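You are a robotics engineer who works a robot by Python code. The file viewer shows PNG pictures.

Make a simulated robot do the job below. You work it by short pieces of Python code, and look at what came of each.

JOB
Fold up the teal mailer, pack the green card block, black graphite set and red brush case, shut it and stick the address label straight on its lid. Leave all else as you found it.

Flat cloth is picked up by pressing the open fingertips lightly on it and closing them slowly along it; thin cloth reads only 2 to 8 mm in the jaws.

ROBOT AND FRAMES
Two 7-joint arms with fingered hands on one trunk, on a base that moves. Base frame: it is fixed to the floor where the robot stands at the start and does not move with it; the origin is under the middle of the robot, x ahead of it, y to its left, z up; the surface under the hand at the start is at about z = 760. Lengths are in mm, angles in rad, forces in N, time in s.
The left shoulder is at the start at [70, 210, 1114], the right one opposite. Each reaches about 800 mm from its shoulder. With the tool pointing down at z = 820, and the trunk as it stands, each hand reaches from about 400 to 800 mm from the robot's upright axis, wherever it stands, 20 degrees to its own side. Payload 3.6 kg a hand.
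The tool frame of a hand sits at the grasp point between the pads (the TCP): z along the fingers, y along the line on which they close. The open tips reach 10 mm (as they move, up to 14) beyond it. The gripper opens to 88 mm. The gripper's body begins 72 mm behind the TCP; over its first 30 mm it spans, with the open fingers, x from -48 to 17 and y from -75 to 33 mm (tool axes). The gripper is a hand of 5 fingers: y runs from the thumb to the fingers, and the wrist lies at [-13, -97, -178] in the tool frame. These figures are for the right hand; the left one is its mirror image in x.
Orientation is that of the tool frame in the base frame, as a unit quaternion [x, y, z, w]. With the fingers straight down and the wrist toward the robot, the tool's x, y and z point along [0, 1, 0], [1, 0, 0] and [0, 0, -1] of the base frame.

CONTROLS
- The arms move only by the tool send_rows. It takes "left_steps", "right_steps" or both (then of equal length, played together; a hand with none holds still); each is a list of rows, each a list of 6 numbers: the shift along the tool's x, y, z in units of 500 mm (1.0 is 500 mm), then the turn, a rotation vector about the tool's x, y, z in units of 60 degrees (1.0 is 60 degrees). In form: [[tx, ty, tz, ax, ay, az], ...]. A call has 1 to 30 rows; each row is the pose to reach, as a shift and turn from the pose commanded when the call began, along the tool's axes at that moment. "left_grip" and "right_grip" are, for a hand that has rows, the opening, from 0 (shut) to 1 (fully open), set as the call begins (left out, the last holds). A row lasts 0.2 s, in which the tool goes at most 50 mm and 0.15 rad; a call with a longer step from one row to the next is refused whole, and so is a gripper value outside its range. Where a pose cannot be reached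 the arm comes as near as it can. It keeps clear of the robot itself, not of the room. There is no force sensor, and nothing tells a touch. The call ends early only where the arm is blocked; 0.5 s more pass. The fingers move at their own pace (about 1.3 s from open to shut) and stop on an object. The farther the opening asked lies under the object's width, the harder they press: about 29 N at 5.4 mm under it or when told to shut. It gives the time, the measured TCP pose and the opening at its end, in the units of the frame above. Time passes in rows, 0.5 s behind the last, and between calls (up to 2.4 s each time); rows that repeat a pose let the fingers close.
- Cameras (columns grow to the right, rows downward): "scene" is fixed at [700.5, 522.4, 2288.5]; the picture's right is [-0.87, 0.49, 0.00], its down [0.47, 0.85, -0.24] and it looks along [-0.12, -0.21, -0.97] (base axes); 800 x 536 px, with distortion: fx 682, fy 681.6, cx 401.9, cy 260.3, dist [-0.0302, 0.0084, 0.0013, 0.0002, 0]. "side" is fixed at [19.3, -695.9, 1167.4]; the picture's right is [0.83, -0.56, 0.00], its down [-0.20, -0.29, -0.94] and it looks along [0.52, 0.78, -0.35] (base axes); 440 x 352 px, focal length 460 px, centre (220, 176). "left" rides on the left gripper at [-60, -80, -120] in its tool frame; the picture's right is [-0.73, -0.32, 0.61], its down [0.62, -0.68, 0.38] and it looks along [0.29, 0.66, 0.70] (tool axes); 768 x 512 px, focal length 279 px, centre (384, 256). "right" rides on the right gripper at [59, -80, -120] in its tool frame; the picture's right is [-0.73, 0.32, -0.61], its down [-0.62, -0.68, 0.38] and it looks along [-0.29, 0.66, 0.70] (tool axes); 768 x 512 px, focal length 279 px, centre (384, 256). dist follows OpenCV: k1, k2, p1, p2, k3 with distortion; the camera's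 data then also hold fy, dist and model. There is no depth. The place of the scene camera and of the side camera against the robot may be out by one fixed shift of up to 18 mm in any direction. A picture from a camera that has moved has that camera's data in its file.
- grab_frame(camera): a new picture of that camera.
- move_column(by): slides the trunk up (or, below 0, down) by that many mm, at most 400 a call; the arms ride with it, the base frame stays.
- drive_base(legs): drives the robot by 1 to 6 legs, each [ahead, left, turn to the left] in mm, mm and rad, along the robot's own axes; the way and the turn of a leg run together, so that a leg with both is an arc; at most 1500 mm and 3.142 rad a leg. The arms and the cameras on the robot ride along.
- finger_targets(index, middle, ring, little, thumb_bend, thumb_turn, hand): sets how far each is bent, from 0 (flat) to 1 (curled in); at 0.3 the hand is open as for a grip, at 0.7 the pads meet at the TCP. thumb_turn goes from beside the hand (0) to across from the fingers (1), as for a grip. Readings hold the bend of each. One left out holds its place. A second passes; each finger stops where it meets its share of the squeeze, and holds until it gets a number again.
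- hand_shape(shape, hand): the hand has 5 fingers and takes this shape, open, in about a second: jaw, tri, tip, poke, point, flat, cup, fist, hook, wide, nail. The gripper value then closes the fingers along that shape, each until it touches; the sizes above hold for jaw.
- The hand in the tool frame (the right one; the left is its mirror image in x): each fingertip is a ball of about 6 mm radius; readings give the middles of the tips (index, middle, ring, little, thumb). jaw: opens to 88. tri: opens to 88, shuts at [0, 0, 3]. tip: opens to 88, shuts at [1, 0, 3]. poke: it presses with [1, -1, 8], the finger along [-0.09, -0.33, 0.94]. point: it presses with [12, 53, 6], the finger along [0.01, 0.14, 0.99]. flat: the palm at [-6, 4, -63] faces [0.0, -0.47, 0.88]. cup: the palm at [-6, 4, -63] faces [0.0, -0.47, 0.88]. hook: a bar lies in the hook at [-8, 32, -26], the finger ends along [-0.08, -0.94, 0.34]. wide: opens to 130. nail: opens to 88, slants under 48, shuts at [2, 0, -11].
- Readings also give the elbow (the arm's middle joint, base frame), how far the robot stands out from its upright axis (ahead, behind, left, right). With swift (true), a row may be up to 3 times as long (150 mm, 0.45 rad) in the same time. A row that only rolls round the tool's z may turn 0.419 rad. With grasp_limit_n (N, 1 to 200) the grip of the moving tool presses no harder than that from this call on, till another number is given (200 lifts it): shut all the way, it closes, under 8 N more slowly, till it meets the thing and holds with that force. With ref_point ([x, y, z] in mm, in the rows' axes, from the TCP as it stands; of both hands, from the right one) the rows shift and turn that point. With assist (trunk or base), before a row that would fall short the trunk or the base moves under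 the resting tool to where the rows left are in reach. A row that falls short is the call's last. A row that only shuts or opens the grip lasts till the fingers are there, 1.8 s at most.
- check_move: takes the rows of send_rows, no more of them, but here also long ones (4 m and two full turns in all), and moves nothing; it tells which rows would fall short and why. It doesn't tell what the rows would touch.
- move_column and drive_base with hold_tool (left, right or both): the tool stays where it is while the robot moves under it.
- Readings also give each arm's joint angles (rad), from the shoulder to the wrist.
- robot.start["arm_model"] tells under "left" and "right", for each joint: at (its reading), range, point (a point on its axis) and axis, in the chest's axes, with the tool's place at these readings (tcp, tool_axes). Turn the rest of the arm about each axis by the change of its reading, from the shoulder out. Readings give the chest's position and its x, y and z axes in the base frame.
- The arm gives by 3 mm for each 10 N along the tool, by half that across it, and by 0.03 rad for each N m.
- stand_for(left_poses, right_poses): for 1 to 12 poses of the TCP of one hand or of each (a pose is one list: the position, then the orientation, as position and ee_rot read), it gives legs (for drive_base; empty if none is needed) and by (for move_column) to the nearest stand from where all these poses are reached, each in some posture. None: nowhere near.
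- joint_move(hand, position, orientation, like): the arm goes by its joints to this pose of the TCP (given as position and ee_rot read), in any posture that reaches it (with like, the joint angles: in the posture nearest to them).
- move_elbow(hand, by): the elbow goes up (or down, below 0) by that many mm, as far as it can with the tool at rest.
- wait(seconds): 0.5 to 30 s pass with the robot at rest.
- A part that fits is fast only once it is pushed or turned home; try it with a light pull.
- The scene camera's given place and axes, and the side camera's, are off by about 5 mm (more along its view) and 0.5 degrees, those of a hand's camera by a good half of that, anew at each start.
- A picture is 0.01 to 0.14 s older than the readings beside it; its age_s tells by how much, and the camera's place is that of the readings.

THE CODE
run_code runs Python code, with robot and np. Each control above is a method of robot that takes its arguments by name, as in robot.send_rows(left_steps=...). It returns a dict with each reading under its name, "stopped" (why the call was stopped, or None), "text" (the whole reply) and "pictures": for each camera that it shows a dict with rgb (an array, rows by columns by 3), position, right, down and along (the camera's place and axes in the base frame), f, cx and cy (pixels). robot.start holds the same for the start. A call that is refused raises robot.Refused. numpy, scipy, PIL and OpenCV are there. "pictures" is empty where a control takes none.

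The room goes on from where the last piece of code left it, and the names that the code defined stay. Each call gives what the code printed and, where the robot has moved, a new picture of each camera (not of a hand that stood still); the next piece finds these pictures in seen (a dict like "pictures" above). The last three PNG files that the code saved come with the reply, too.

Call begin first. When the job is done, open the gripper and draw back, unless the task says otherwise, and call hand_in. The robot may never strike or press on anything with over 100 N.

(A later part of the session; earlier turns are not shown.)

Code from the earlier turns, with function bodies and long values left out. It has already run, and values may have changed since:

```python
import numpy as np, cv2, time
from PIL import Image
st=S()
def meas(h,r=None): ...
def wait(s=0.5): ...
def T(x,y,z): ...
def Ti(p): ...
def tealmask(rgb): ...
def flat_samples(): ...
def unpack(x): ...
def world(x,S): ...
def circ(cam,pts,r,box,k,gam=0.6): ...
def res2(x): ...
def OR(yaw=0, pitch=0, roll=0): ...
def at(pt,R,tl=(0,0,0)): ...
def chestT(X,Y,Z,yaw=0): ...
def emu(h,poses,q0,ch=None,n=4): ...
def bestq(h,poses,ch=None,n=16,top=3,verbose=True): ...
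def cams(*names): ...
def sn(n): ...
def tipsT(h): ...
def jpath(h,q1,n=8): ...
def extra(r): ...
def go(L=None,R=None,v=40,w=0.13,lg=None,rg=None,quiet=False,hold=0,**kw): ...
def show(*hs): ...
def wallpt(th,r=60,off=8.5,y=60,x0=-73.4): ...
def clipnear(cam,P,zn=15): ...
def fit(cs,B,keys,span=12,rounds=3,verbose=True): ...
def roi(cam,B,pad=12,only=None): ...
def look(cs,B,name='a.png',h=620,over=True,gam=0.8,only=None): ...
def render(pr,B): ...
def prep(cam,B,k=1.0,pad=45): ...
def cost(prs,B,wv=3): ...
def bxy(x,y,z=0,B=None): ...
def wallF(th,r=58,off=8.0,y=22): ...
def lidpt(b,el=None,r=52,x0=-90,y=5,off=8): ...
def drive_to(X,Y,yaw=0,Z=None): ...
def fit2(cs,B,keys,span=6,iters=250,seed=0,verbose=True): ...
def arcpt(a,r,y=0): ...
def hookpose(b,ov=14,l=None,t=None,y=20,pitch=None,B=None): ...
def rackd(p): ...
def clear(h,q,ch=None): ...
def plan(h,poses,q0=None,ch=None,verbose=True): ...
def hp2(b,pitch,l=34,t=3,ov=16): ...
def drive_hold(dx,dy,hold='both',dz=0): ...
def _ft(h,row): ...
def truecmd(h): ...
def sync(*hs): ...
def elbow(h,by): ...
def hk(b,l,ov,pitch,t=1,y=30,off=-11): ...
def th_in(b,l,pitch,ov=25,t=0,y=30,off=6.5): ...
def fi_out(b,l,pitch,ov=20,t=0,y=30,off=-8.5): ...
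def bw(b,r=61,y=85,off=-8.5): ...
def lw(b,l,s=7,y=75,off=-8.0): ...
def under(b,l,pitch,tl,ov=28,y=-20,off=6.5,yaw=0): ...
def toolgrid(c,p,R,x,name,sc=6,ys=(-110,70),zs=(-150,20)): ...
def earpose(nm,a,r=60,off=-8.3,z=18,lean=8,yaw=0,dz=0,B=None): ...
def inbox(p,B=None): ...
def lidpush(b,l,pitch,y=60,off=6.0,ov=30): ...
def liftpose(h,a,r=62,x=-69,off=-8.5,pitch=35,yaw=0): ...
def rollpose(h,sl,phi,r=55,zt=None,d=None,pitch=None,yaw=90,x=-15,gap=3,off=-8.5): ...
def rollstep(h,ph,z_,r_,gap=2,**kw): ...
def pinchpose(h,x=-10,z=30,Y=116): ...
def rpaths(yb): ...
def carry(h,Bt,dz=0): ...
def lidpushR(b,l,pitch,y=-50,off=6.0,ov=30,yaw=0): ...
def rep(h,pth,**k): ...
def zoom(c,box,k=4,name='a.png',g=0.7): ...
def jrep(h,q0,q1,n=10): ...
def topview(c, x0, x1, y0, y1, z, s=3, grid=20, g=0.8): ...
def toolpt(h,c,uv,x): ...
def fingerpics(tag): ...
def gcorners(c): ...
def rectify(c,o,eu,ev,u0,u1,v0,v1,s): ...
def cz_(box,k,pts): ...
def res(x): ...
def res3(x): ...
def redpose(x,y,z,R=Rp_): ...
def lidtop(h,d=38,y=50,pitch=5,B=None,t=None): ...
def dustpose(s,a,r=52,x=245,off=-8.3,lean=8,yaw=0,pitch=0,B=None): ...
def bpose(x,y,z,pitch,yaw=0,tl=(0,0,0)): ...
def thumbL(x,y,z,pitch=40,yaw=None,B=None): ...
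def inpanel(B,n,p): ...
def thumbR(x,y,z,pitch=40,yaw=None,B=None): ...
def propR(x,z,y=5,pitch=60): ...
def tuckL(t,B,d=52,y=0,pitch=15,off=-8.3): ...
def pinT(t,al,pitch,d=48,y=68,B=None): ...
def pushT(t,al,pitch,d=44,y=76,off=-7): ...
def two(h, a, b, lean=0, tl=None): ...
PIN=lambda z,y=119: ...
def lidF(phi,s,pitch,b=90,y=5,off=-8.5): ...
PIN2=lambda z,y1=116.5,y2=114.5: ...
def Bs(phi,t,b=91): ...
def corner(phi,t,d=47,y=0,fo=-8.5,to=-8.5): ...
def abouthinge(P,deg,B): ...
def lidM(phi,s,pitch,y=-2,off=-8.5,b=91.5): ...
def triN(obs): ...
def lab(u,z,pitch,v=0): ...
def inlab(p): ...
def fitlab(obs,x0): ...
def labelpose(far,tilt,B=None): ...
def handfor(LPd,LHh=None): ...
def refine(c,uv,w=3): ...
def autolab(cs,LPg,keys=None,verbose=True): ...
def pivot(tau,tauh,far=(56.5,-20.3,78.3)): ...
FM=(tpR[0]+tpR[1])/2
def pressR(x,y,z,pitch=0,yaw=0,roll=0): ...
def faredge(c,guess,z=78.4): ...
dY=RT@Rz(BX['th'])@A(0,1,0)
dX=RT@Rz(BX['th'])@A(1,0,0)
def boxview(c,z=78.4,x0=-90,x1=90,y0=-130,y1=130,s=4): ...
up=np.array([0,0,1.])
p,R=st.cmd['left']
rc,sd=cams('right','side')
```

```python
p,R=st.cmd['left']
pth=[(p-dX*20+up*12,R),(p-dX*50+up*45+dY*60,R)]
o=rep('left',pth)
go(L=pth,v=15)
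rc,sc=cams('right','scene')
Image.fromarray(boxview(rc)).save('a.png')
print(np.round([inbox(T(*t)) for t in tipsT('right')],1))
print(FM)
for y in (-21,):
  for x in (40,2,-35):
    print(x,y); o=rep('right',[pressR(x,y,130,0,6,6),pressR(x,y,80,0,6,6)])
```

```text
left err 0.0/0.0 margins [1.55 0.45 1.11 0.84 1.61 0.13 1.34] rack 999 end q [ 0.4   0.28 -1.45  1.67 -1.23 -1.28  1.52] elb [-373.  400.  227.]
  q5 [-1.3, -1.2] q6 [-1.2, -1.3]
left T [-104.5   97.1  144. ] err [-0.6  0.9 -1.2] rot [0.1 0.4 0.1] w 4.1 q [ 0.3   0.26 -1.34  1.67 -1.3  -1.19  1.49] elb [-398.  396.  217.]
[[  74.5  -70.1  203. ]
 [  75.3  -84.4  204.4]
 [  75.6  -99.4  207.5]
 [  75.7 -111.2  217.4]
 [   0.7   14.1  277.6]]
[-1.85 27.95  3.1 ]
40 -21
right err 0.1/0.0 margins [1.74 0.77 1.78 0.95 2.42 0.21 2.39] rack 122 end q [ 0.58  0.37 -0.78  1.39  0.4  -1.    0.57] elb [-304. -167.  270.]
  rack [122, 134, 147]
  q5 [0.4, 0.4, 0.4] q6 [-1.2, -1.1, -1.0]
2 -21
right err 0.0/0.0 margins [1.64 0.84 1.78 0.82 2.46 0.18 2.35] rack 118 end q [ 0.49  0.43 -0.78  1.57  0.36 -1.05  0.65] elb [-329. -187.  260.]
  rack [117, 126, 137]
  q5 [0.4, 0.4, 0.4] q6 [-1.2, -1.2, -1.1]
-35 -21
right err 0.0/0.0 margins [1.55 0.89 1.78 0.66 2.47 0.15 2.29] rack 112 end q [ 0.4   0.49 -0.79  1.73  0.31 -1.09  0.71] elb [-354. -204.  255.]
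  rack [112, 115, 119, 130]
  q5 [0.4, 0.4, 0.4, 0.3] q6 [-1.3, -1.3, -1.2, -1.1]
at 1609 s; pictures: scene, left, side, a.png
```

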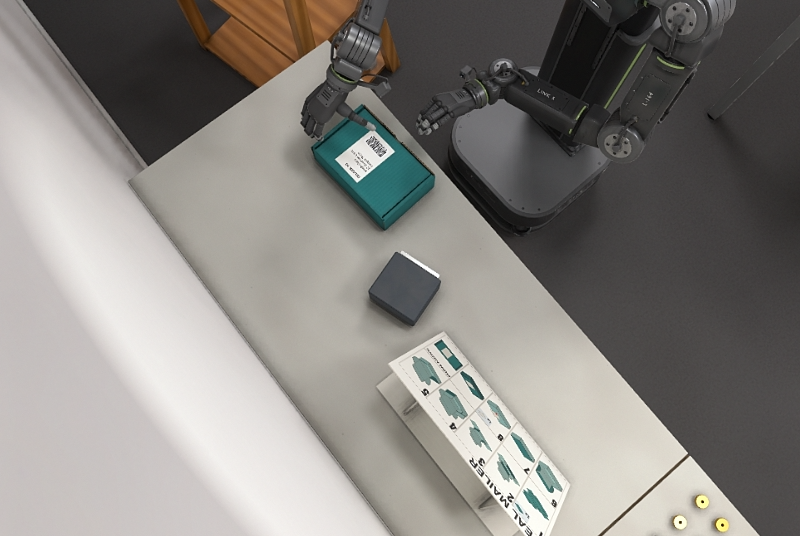

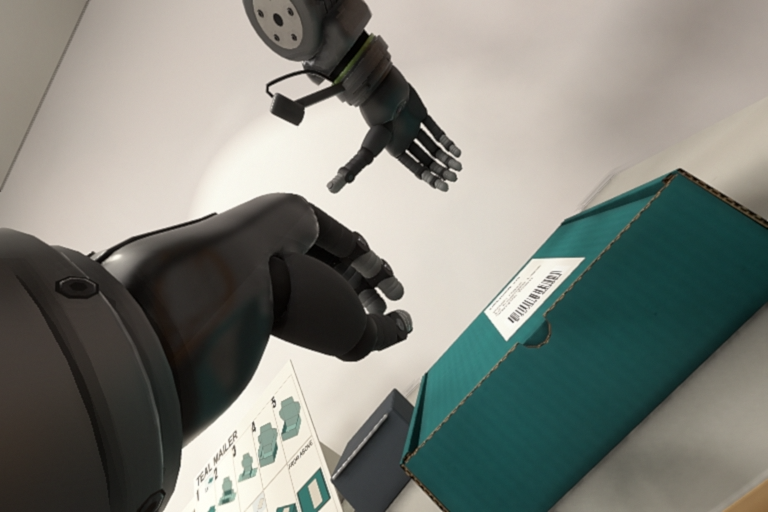

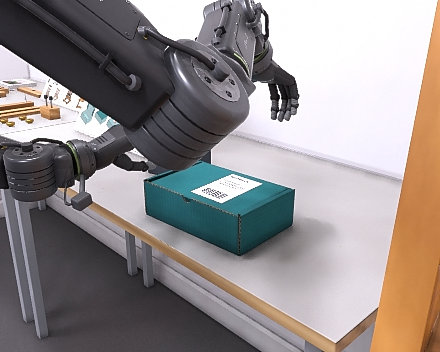

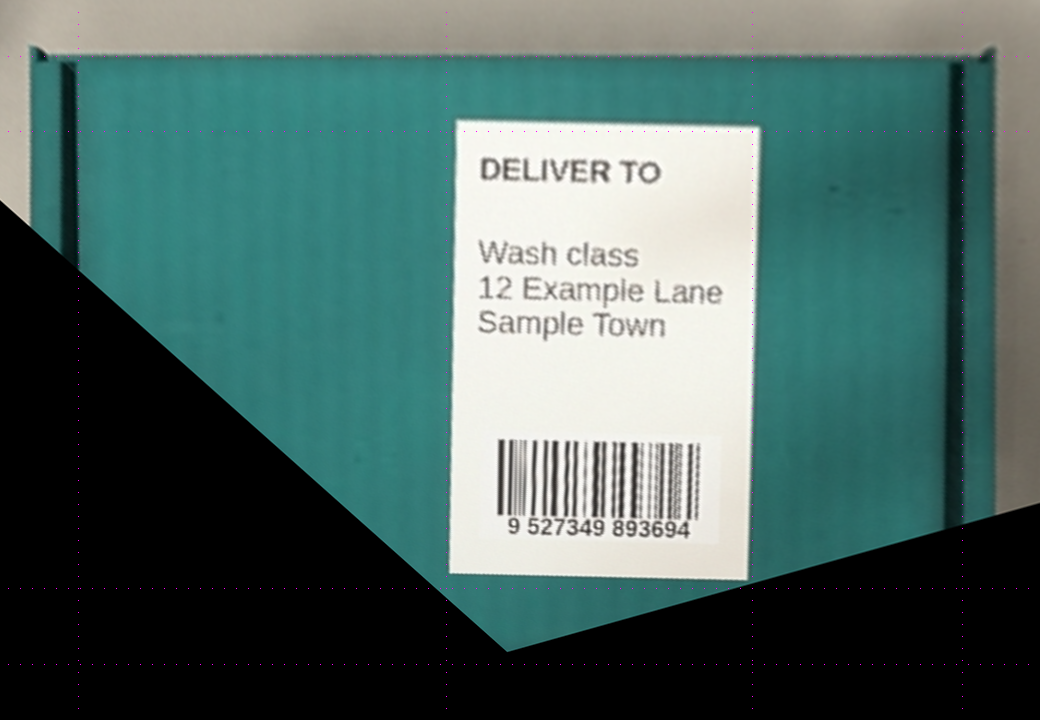

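```python
go(R=[pressR(6,-21,135,0,6,6),pressR(6,-21,100,0,6,6)],v=20)
print(np.round([inbox(T(*t)) for t in tipsT('right')],1))
lc,sd=cams('left','side')
zoom(sd,(130,130,310,240),5,'b.png')
```

```text
right T [ -4.7  38.9 103.4] err [-1.3 -0.7  0.1] rot [-0.1  0.3 -0.2] w 118.9 q [ 0.5   0.44 -0.76  1.62  0.38 -1.11  0.64] elb [-326. -186.  267.]
[[  3.7 -14.5  99.2]
 [  6.1 -28.7  99.1]
 [  8.1 -43.8 100.7]
 [ 10.4 -56.4 109.3]
 [-70.1  54.3 188.3]]
at 1612 s; pictures: scene, right, side, b.png
```

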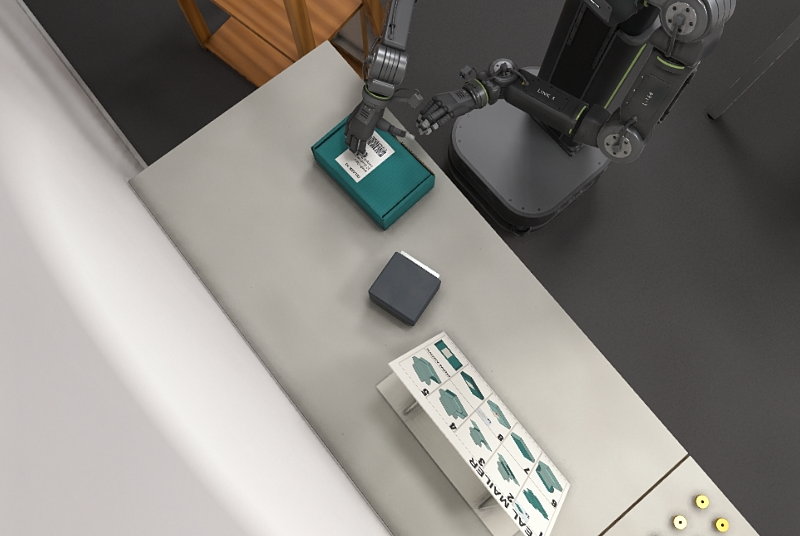

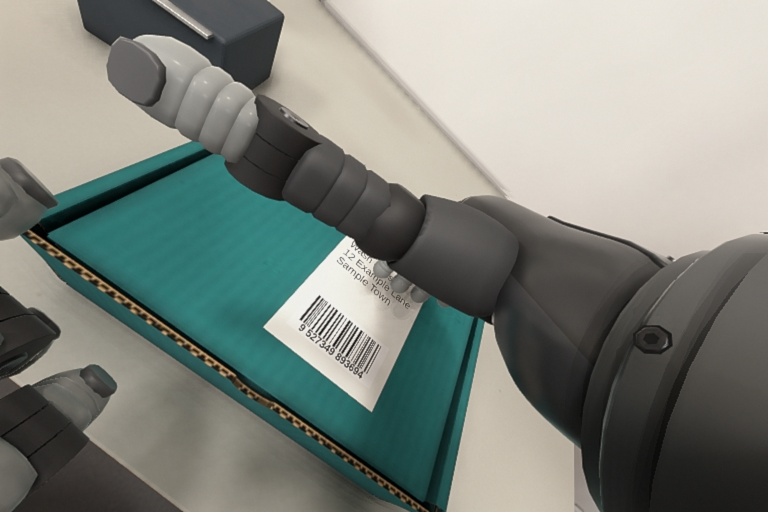

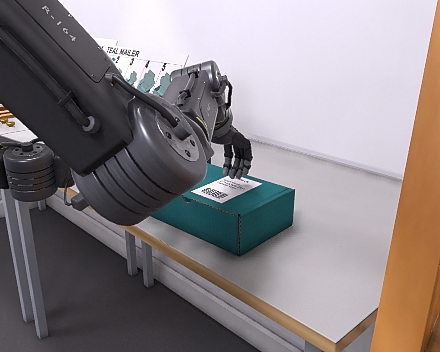

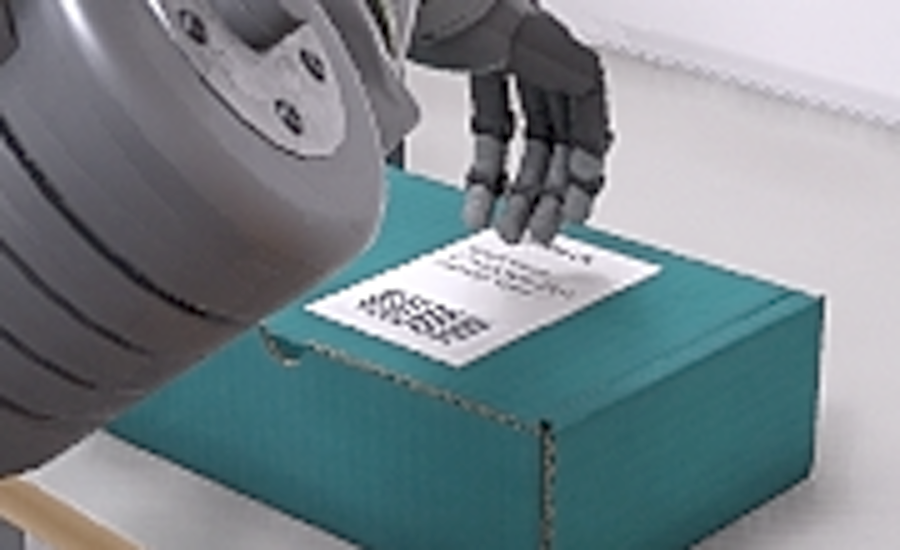

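```python
p,R=st.cmd['left']
pth=[(p-dX*15+dY*80,R)]
o=rep('left',pth)
go(L=pth,v=25)
def tipsB(h='right'): return np.round([inbox(T(*t)) for t in tipsT(h)],1)
go(R=pressR(6,-15,90,0,6,6),v=5)
go(R=pressR(6,-15,81,0,6,6),v=2,hold=1)
print(tipsB())
wait(1.0)
print(tipsB())
lc,sd=cams('left','side')
zoom(sd,(130,130,310,240),5,'b.png')
```

```text
left err 0.0/0.0 margins [1.4  0.79 1.23 0.65 1.54 0.22 1.44] rack 999 end q [ 0.25  0.52 -1.33  1.86 -1.32 -1.19  1.56] elb [-419.  470.  235.]
  q5 [-1.3, -1.3] q6 [-1.2, -1.2]
left T [-126.2  174.8  143.3] err [-1.8 -0.3 -1.9] rot [0.1 0.2 0. ] w 4.1 q [ 0.25  0.52 -1.33  1.87 -1.32 -1.19  1.55] elb [-422.  472.  235.]
right T [-3.3 44.5 92.3] err [ 0.5 -1.1 -1. ] rot [-0.1  0.3 -0.2] w 118.9 q [ 0.5   0.42 -0.77  1.58  0.36 -1.09  0.64] elb [-328. -185.  262.]
right T [-5.  47.2 85. ] err [-1.2  1.6  0.7] rot [-0.2  0.2 -0.2] w 118.9 q [ 0.49  0.41 -0.77  1.57  0.34 -1.06  0.64] elb [-326. -175.  259.]
[[  4.   -6.2  80.9]
 [  5.9 -19.4  80.8]
 [  8.4 -35.5  82.3]
 [ 10.6 -48.1  91. ]
 [-69.9  62.7 169.7]]
[[  5.3  -6.8  82.7]
 [  6.5 -22.2  81.9]
 [  9.7 -36.1  84.1]
 [ 11.9 -48.7  92.8]
 [-68.6  62.1 171.5]]
at 1617 s; pictures: scene, right, left, side, b.png
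```

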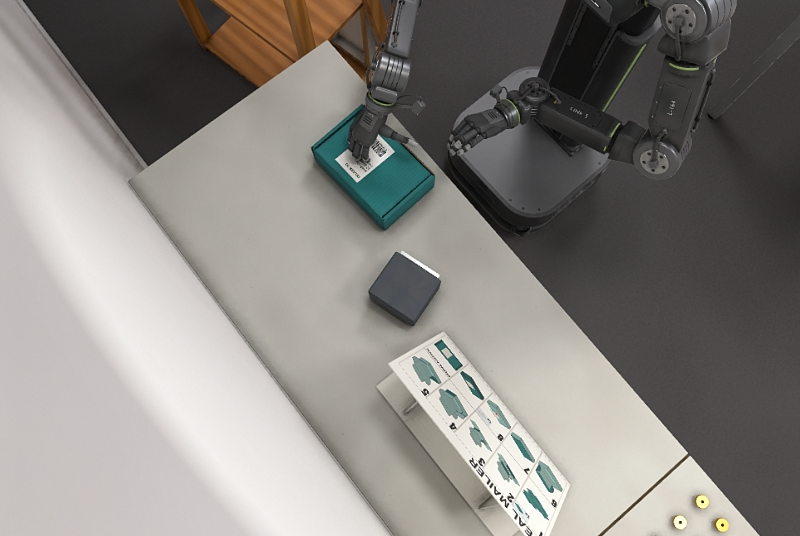

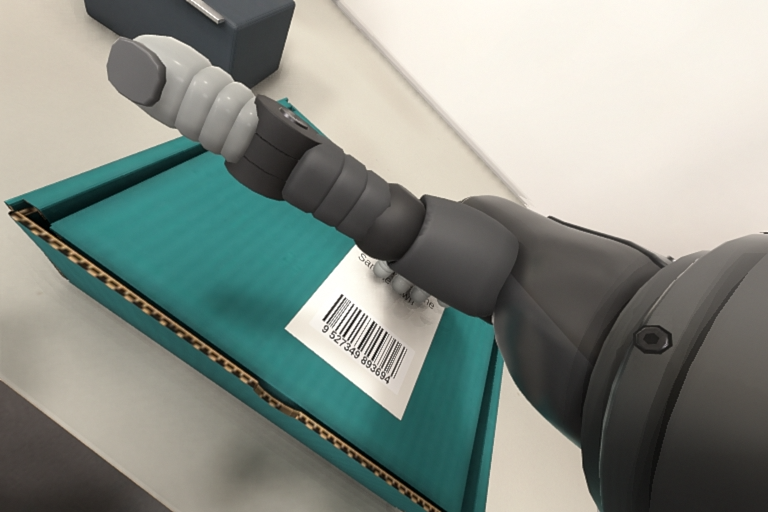

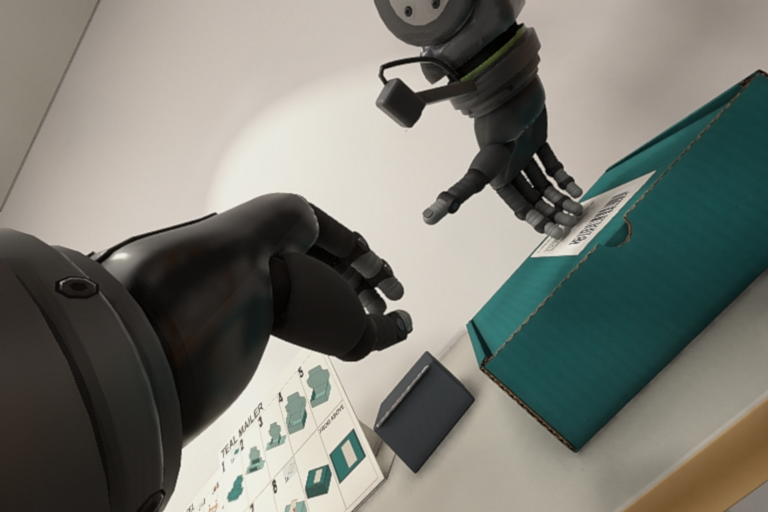

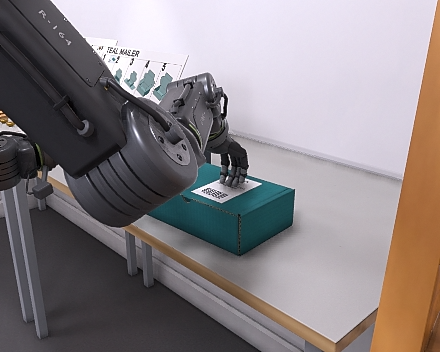

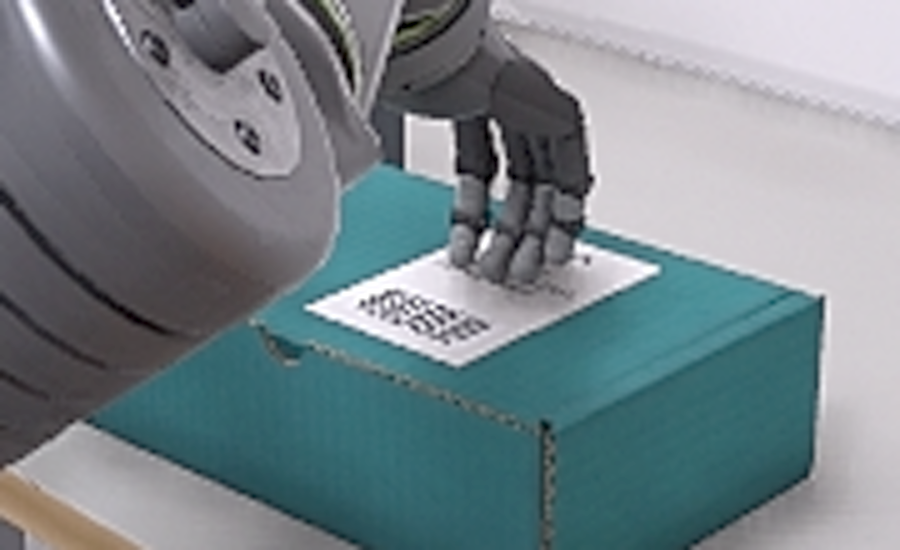

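```python
l0=cams('left')[0]; s0=cams('side')[0]
go(R=pressR(6,-15,78,0,6,6),v=1.5,hold=2)
print(tipsB())
wait(1.5)
print(tipsB())
lc,sd=cams('left','side')
zoom(sd,(130,130,310,240),5,'b.png')
Image.fromarray(np.vstack([zoom(l0,(500,130,720,280),4,None),zoom(lc,(500,130,720,280),4,None)])).save('a.png')
print(st.last.get('right',{}).keys() if isinstance(st.last,dict) else type(st.last))
```

```text
right T [-4.2 47.6 85.6] err [-0.5  2.   4.3] rot [ 0.  -0.1 -0. ] w 118.9 q [ 0.49  0.41 -0.77  1.56  0.34 -1.06  0.64] elb [-327. -174.  259.]
[[  4.8  -5.8  81.6]
 [  6.1 -21.2  80.8]
 [  9.3 -35.1  83.1]
 [ 11.5 -47.7  91.7]
 [-69.8  62.7 170.2]]
[[  4.4  -7.   82.2]
 [  7.9 -20.8  81.5]
 [  9.8 -35.6  83. ]
 [ 12.  -48.2  91.6]
 [-69.2  62.5 169.8]]
dict_keys([])
at 1620 s; pictures: scene, side, b.png, a.png
```

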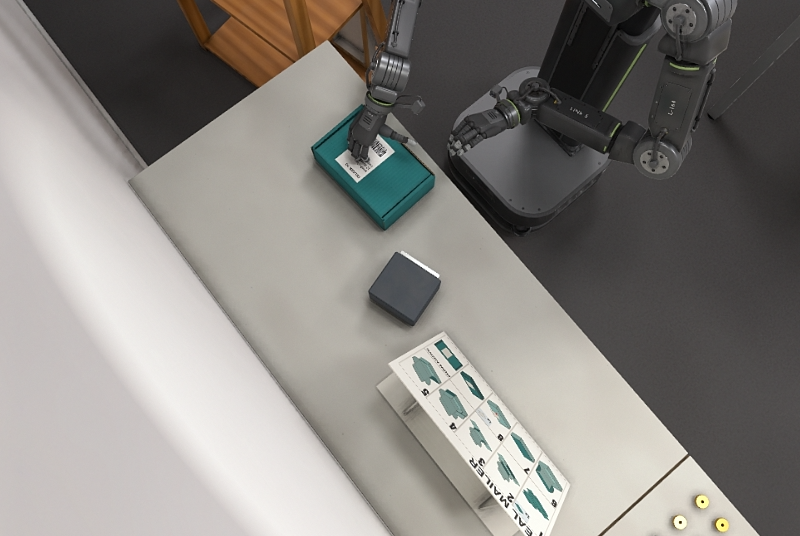

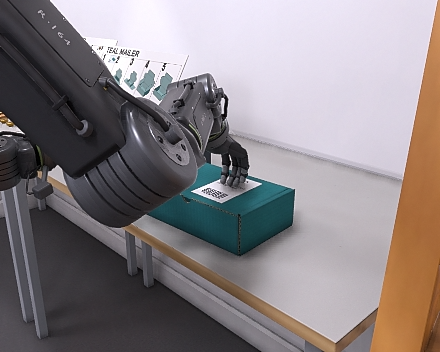

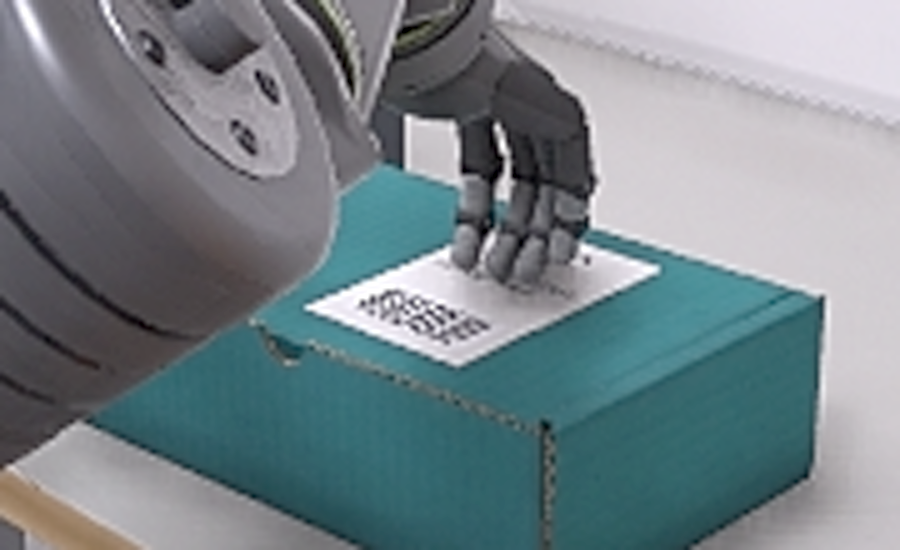

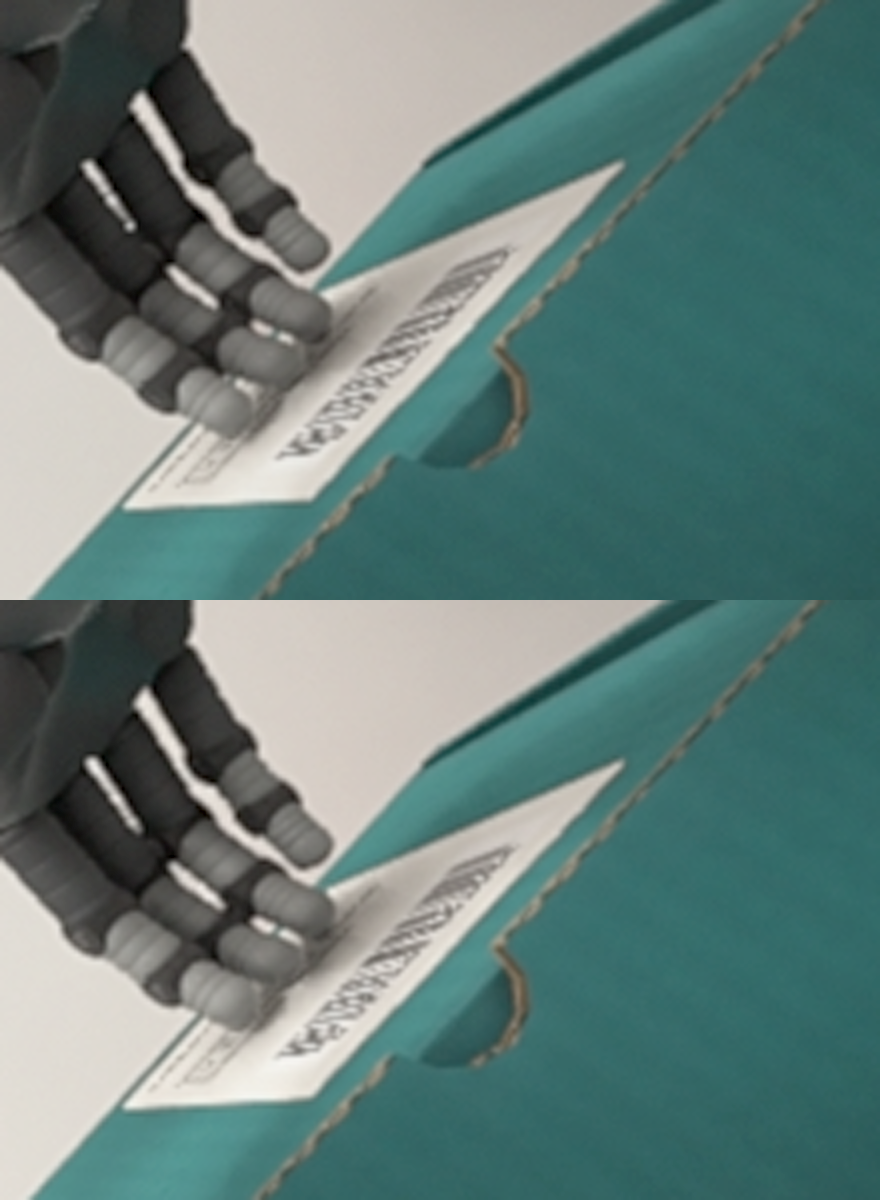

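```python
def dab(x,y,z=78,hold=1.0):
    p,R=st.cmd['right']
    go(R=[(p+up*(T(0,0,93)[2]-p[2]+3) if Ti(p)[2]<95 else p,R),pressR(x,y,93,0,6,6)],v=8,quiet=True)
    go(R=pressR(x,y,87,0,6,6),v=4,quiet=True)
    go(R=pressR(x,y,z,0,6,6),v=2,hold=1,quiet=True)
    wait(hold)
    e=meas('right')[0]-st.cmd['right'][0]
    print((x,y,z),'tips',tipsB()[:3].tolist(),'err z %.1f'%e[2])
for x,y in [(46,0),(45,-31),(24,-31),(25,0)]:
    dab(x,y,77.5)
lc,sd=cams('left','side')
zoom(sd,(130,130,310,240),5,'b.png')
zoom(lc,(500,130,720,280),4,'a.png');
```

```text
(46, 0, 77.5) tips [[42.9, 7.0, 82.5], [44.7, -7.6, 82.1], [48.3, -21.5, 83.4]] err z 4.8
(45, -31, 77.5) tips [[42.9, -24.3, 81.5], [46.1, -39.3, 81.4], [47.1, -51.8, 82.2]] err z 3.8
(24, -31, 77.5) tips [[23.3, -24.4, 81.4], [25.7, -38.4, 80.5], [27.0, -52.0, 81.7]] err z 2.9
(25, 0, 77.5) tips [[25.4, 6.1, 82.3], [27.4, -8.6, 83.0], [27.0, -22.1, 83.9]] err z 4.9
at 1641 s; pictures: scene, right, side, b.png, a.png
```

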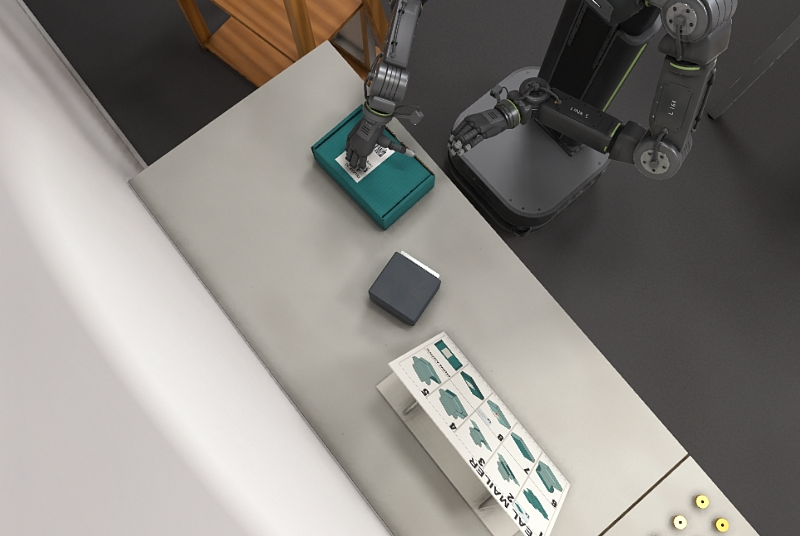

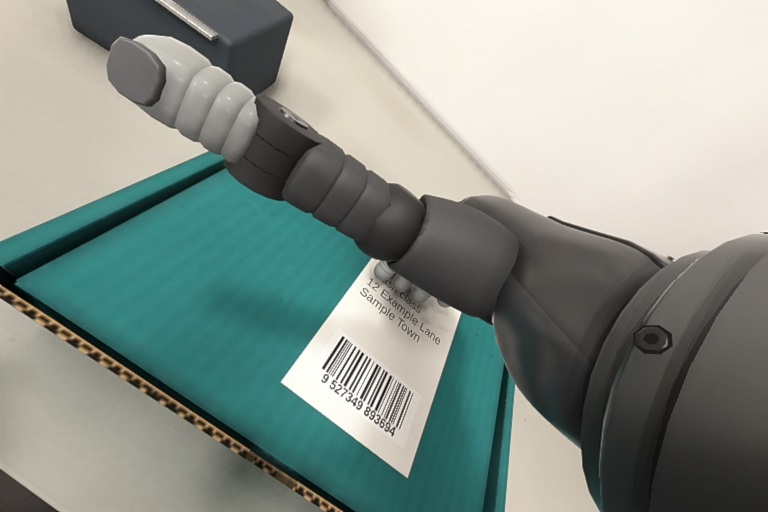

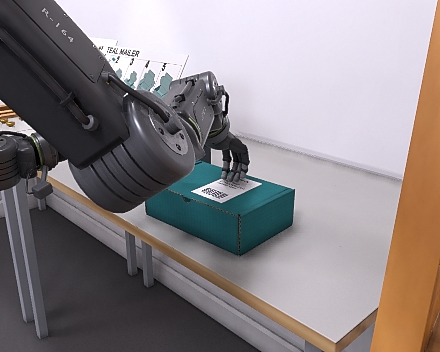

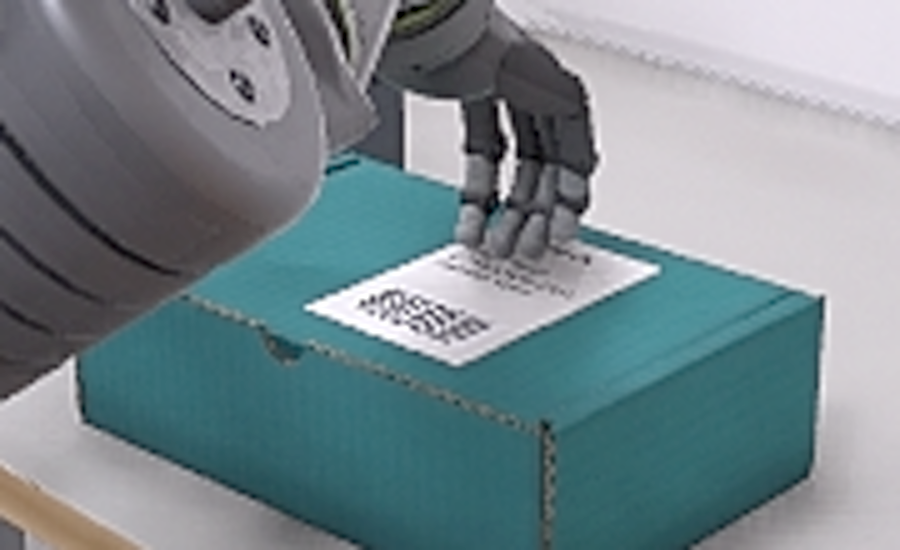

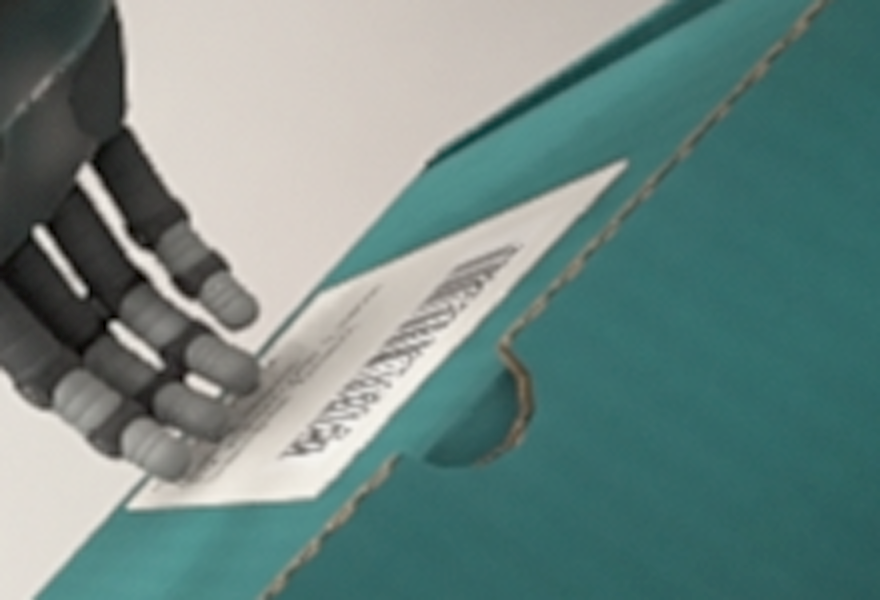

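```python
l0,s0,r0=cams('left','side','right')
go(R=pressR(25,0,75,0,6,6),v=1.5,hold=2)
wait(1.0)
print(tipsB()); print('err',np.round(meas('right')[0]-st.cmd['right'][0],1))
lc,sd,rc=cams('left','side','right')
Image.fromarray(np.hstack([zoom(l0,(490,180,600,270),6,None),zoom(lc,(490,180,600,270),6,None)])).save('a.png')
Image.fromarray(np.hstack([zoom(s0,(205,140,275,200),9,None),zoom(sd,(205,140,275,200),9,None)])).save('b.png')
Image.fromarray(np.hstack([zoom(r0,(350,240,470,340),5,None),zoom(rc,(350,240,470,340),5,None)])).save('c.png')
```

```text
right T [15.9 61.5 85. ] err [ 1.7 -0.4  6.7] rot [ 0.1 -1.  -0.1] w 117.6 q [ 0.54  0.35 -0.78  1.46  0.33 -1.03  0.62] elb [-313. -160.  262.]
[[ 27.2   5.1  82.2]
 [ 28.5  -9.5  82.1]
 [ 28.6 -23.2  83. ]
 [ 32.7 -36.4  91.2]
 [-49.4  74.1 168.7]]
err [ 2.4 -1.2  6.4]
at 1643 s; pictures: scene, side, a.png, b.png, c.png
```

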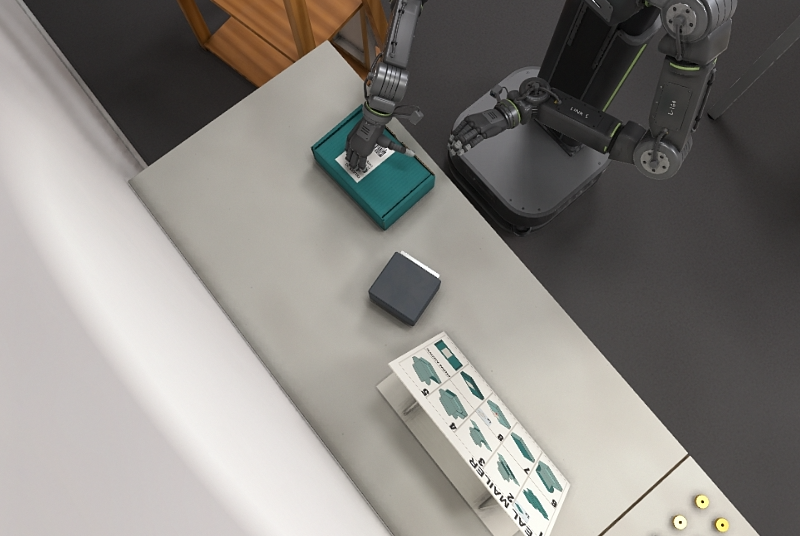

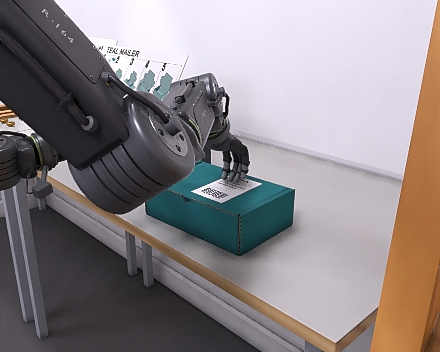

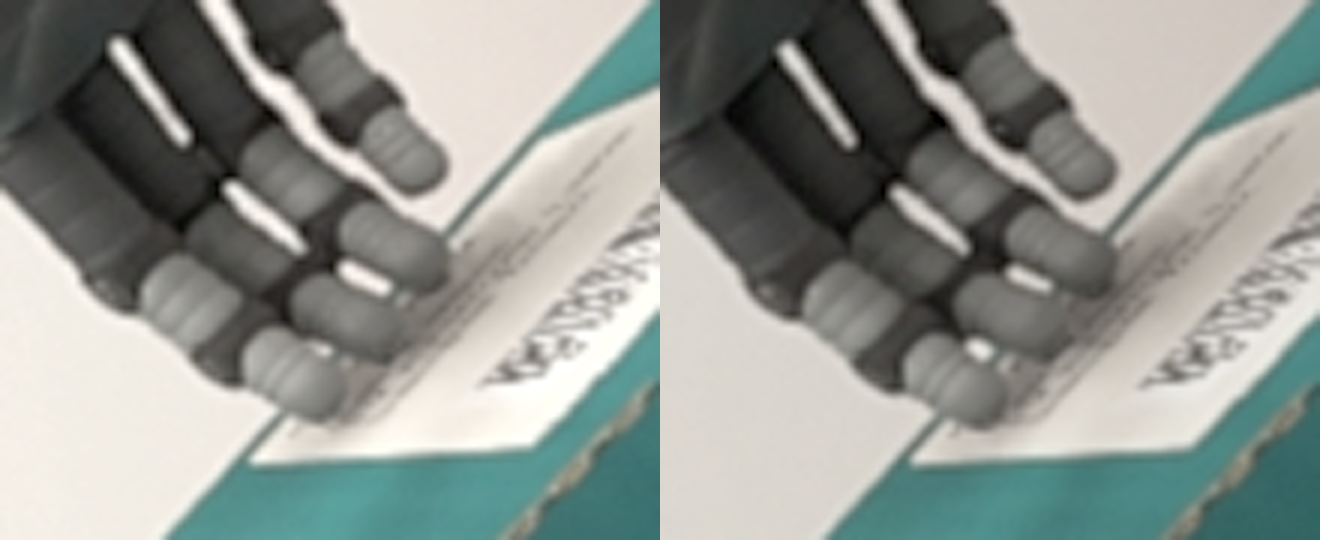

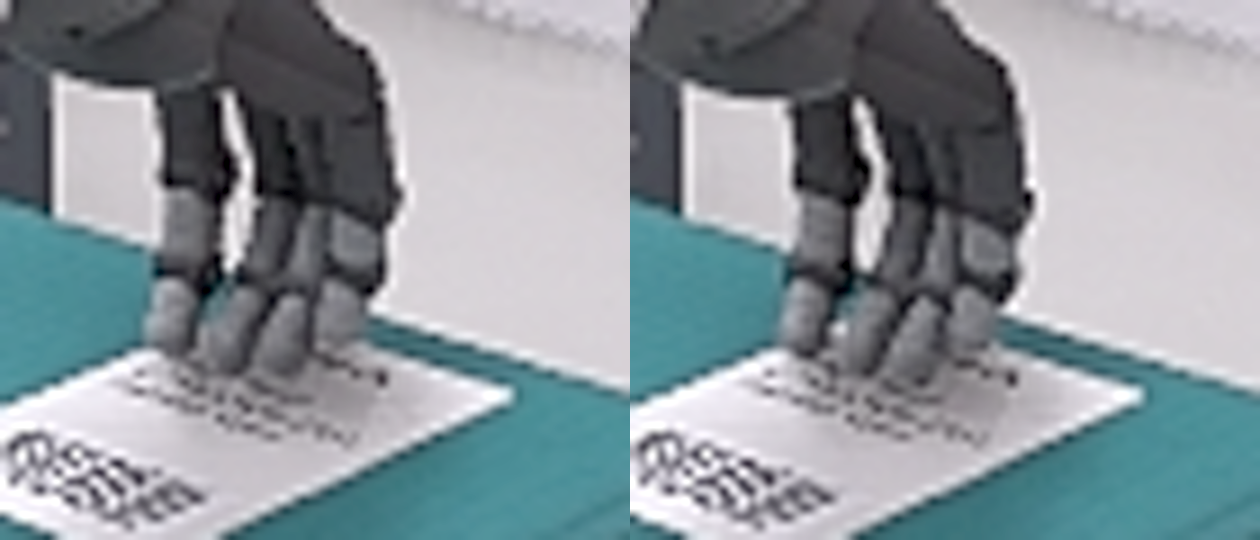

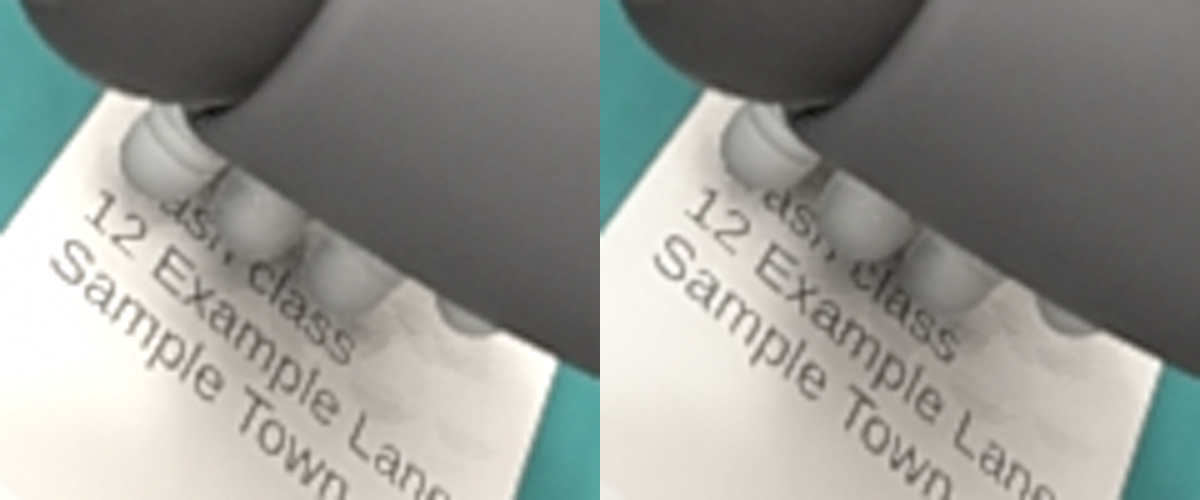

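```python
for x,y in [(4,0),(3,-30),(-18,-30),(-17,1)]:
    dab(x,y,76)
lc,sd=cams('left','side')
zoom(sd,(130,130,310,240),5,'b.png')
zoom(lc,(500,130,720,280),4,'a.png');
```

```text
(4, 0, 76) tips [[5.4, 3.8, 83.6], [6.7, -9.4, 81.7], [7.5, -24.7, 84.4]] err z 6.8
(3, -30, 76) tips [[3.0, -24.7, 80.7], [2.8, -38.4, 80.1], [4.8, -53.1, 80.6]] err z 3.9
(-18, -30, 76) tips [[-18.0, -22.8, 81.7], [-17.0, -36.7, 81.3], [-16.3, -51.1, 83.7]] err z 5.0
(-17, 1, 76) tips [[-16.0, 7.1, 82.5], [-14.7, -6.8, 80.4], [-13.4, -21.2, 83.5]] err z 5.7
at 1666 s; pictures: scene, right, side, b.png, a.png
```

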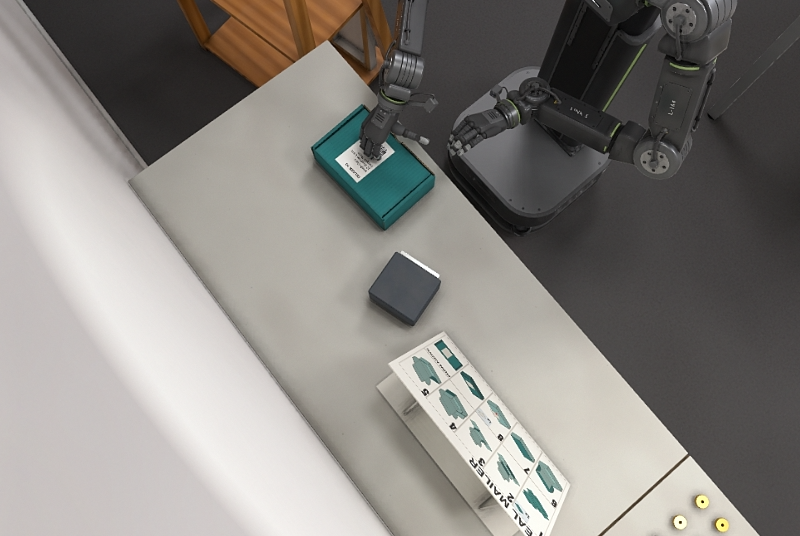

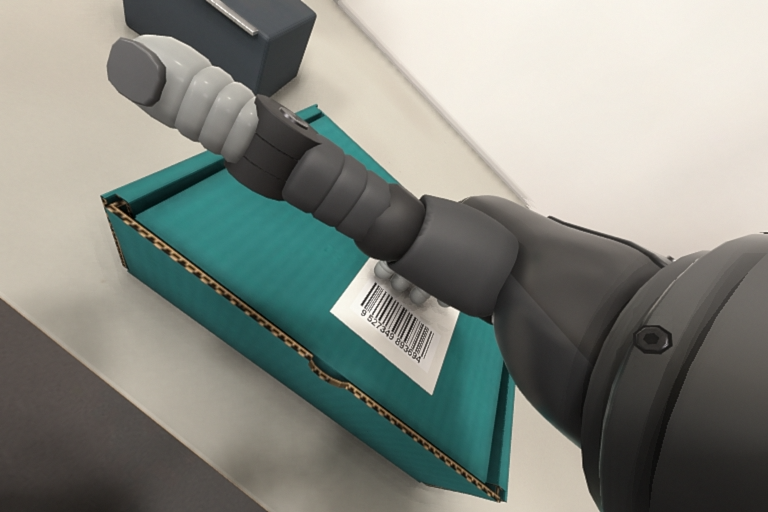

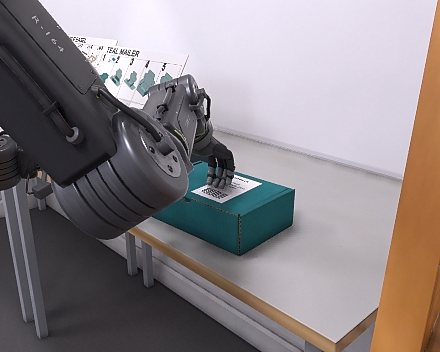

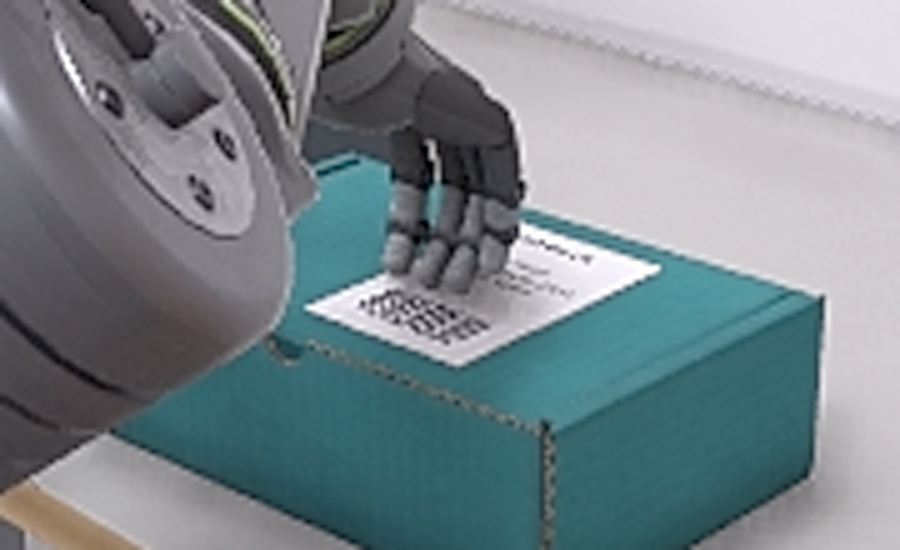

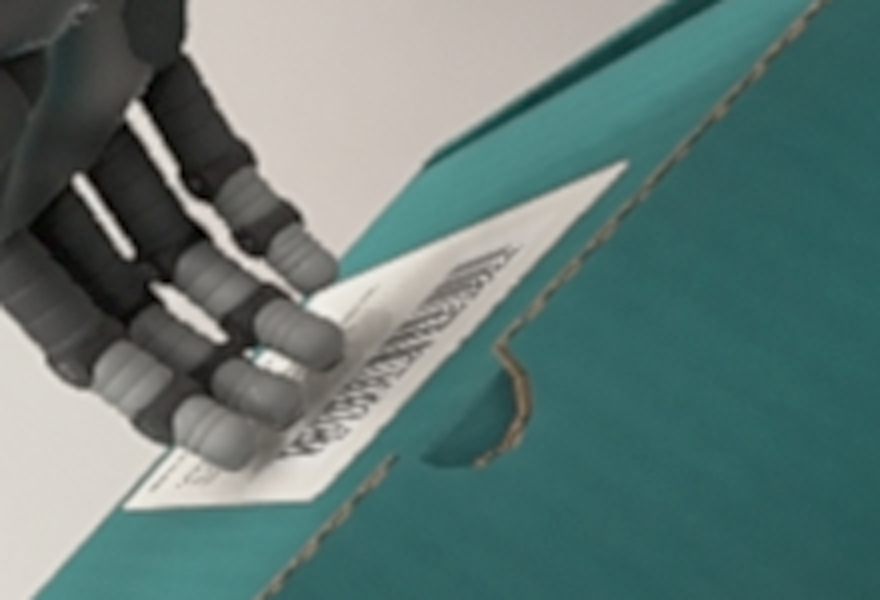

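```python
for x,y in [(-42,2),(-44,-28)]:
    dab(x,y,76.5)
p,R=st.cmd['right']
pth=[(p+up*30,R),bpose(20,-50,170,3),bpose(45,-75,205,5)]
o=rep('right',pth)
go(R=pth[0],v=6,quiet=True)
go(R=pth[1:],v=25)
wait(1)
rc,lc,sd=cams('right','left','side')
faredge(rc,{'BL':(58,17),'BR':(58,-60)})
Image.fromarray(boxview(rc)).save('c.png')
zoom(sd,(130,130,310,240),5,'b.png')
zoom(lc,(460,60,768,460),2.5,'a.png');
```

```text
(-42, 2, 76.5) tips [[-39.9, 9.7, 81.0], [-36.6, -3.8, 79.1], [-37.2, -18.7, 82.0]] err z 3.7
(-44, -28, 76.5) tips [[-44.1, -21.6, 79.2], [-40.7, -36.2, 78.8], [-41.4, -49.9, 80.2]] err z 2.2
right err 0.1/0.0 margins [1.54 0.81 1.82 0.69 2.5  0.14 2.3 ] rack 118 end q [ 0.72  0.44 -0.69  1.57  0.37 -1.27  0.6 ] elb [-279. -188.  304.]
  rack [123, 126, 131, 118]
  q5 [0.3, 0.3, 0.3, 0.4] q6 [-1.2, -1.2, -1.3, -1.3]
right T [ 64.5  -5.4 203.8] err [-2.5  2.8 -1.2] rot [-0.1  0.1  0.1] w 118.7 q [ 0.71  0.45 -0.69  1.6   0.36 -1.28  0.61] elb [-279. -190.  306.]
{'BL': array([58.5, 14.9]), 'BR': array([ 58.3, -60.3])} mid [ 58.4 -22.7] yaw -0.2 w 75.2
at 1682 s; pictures: scene, right, side, c.png, b.png, a.png
```

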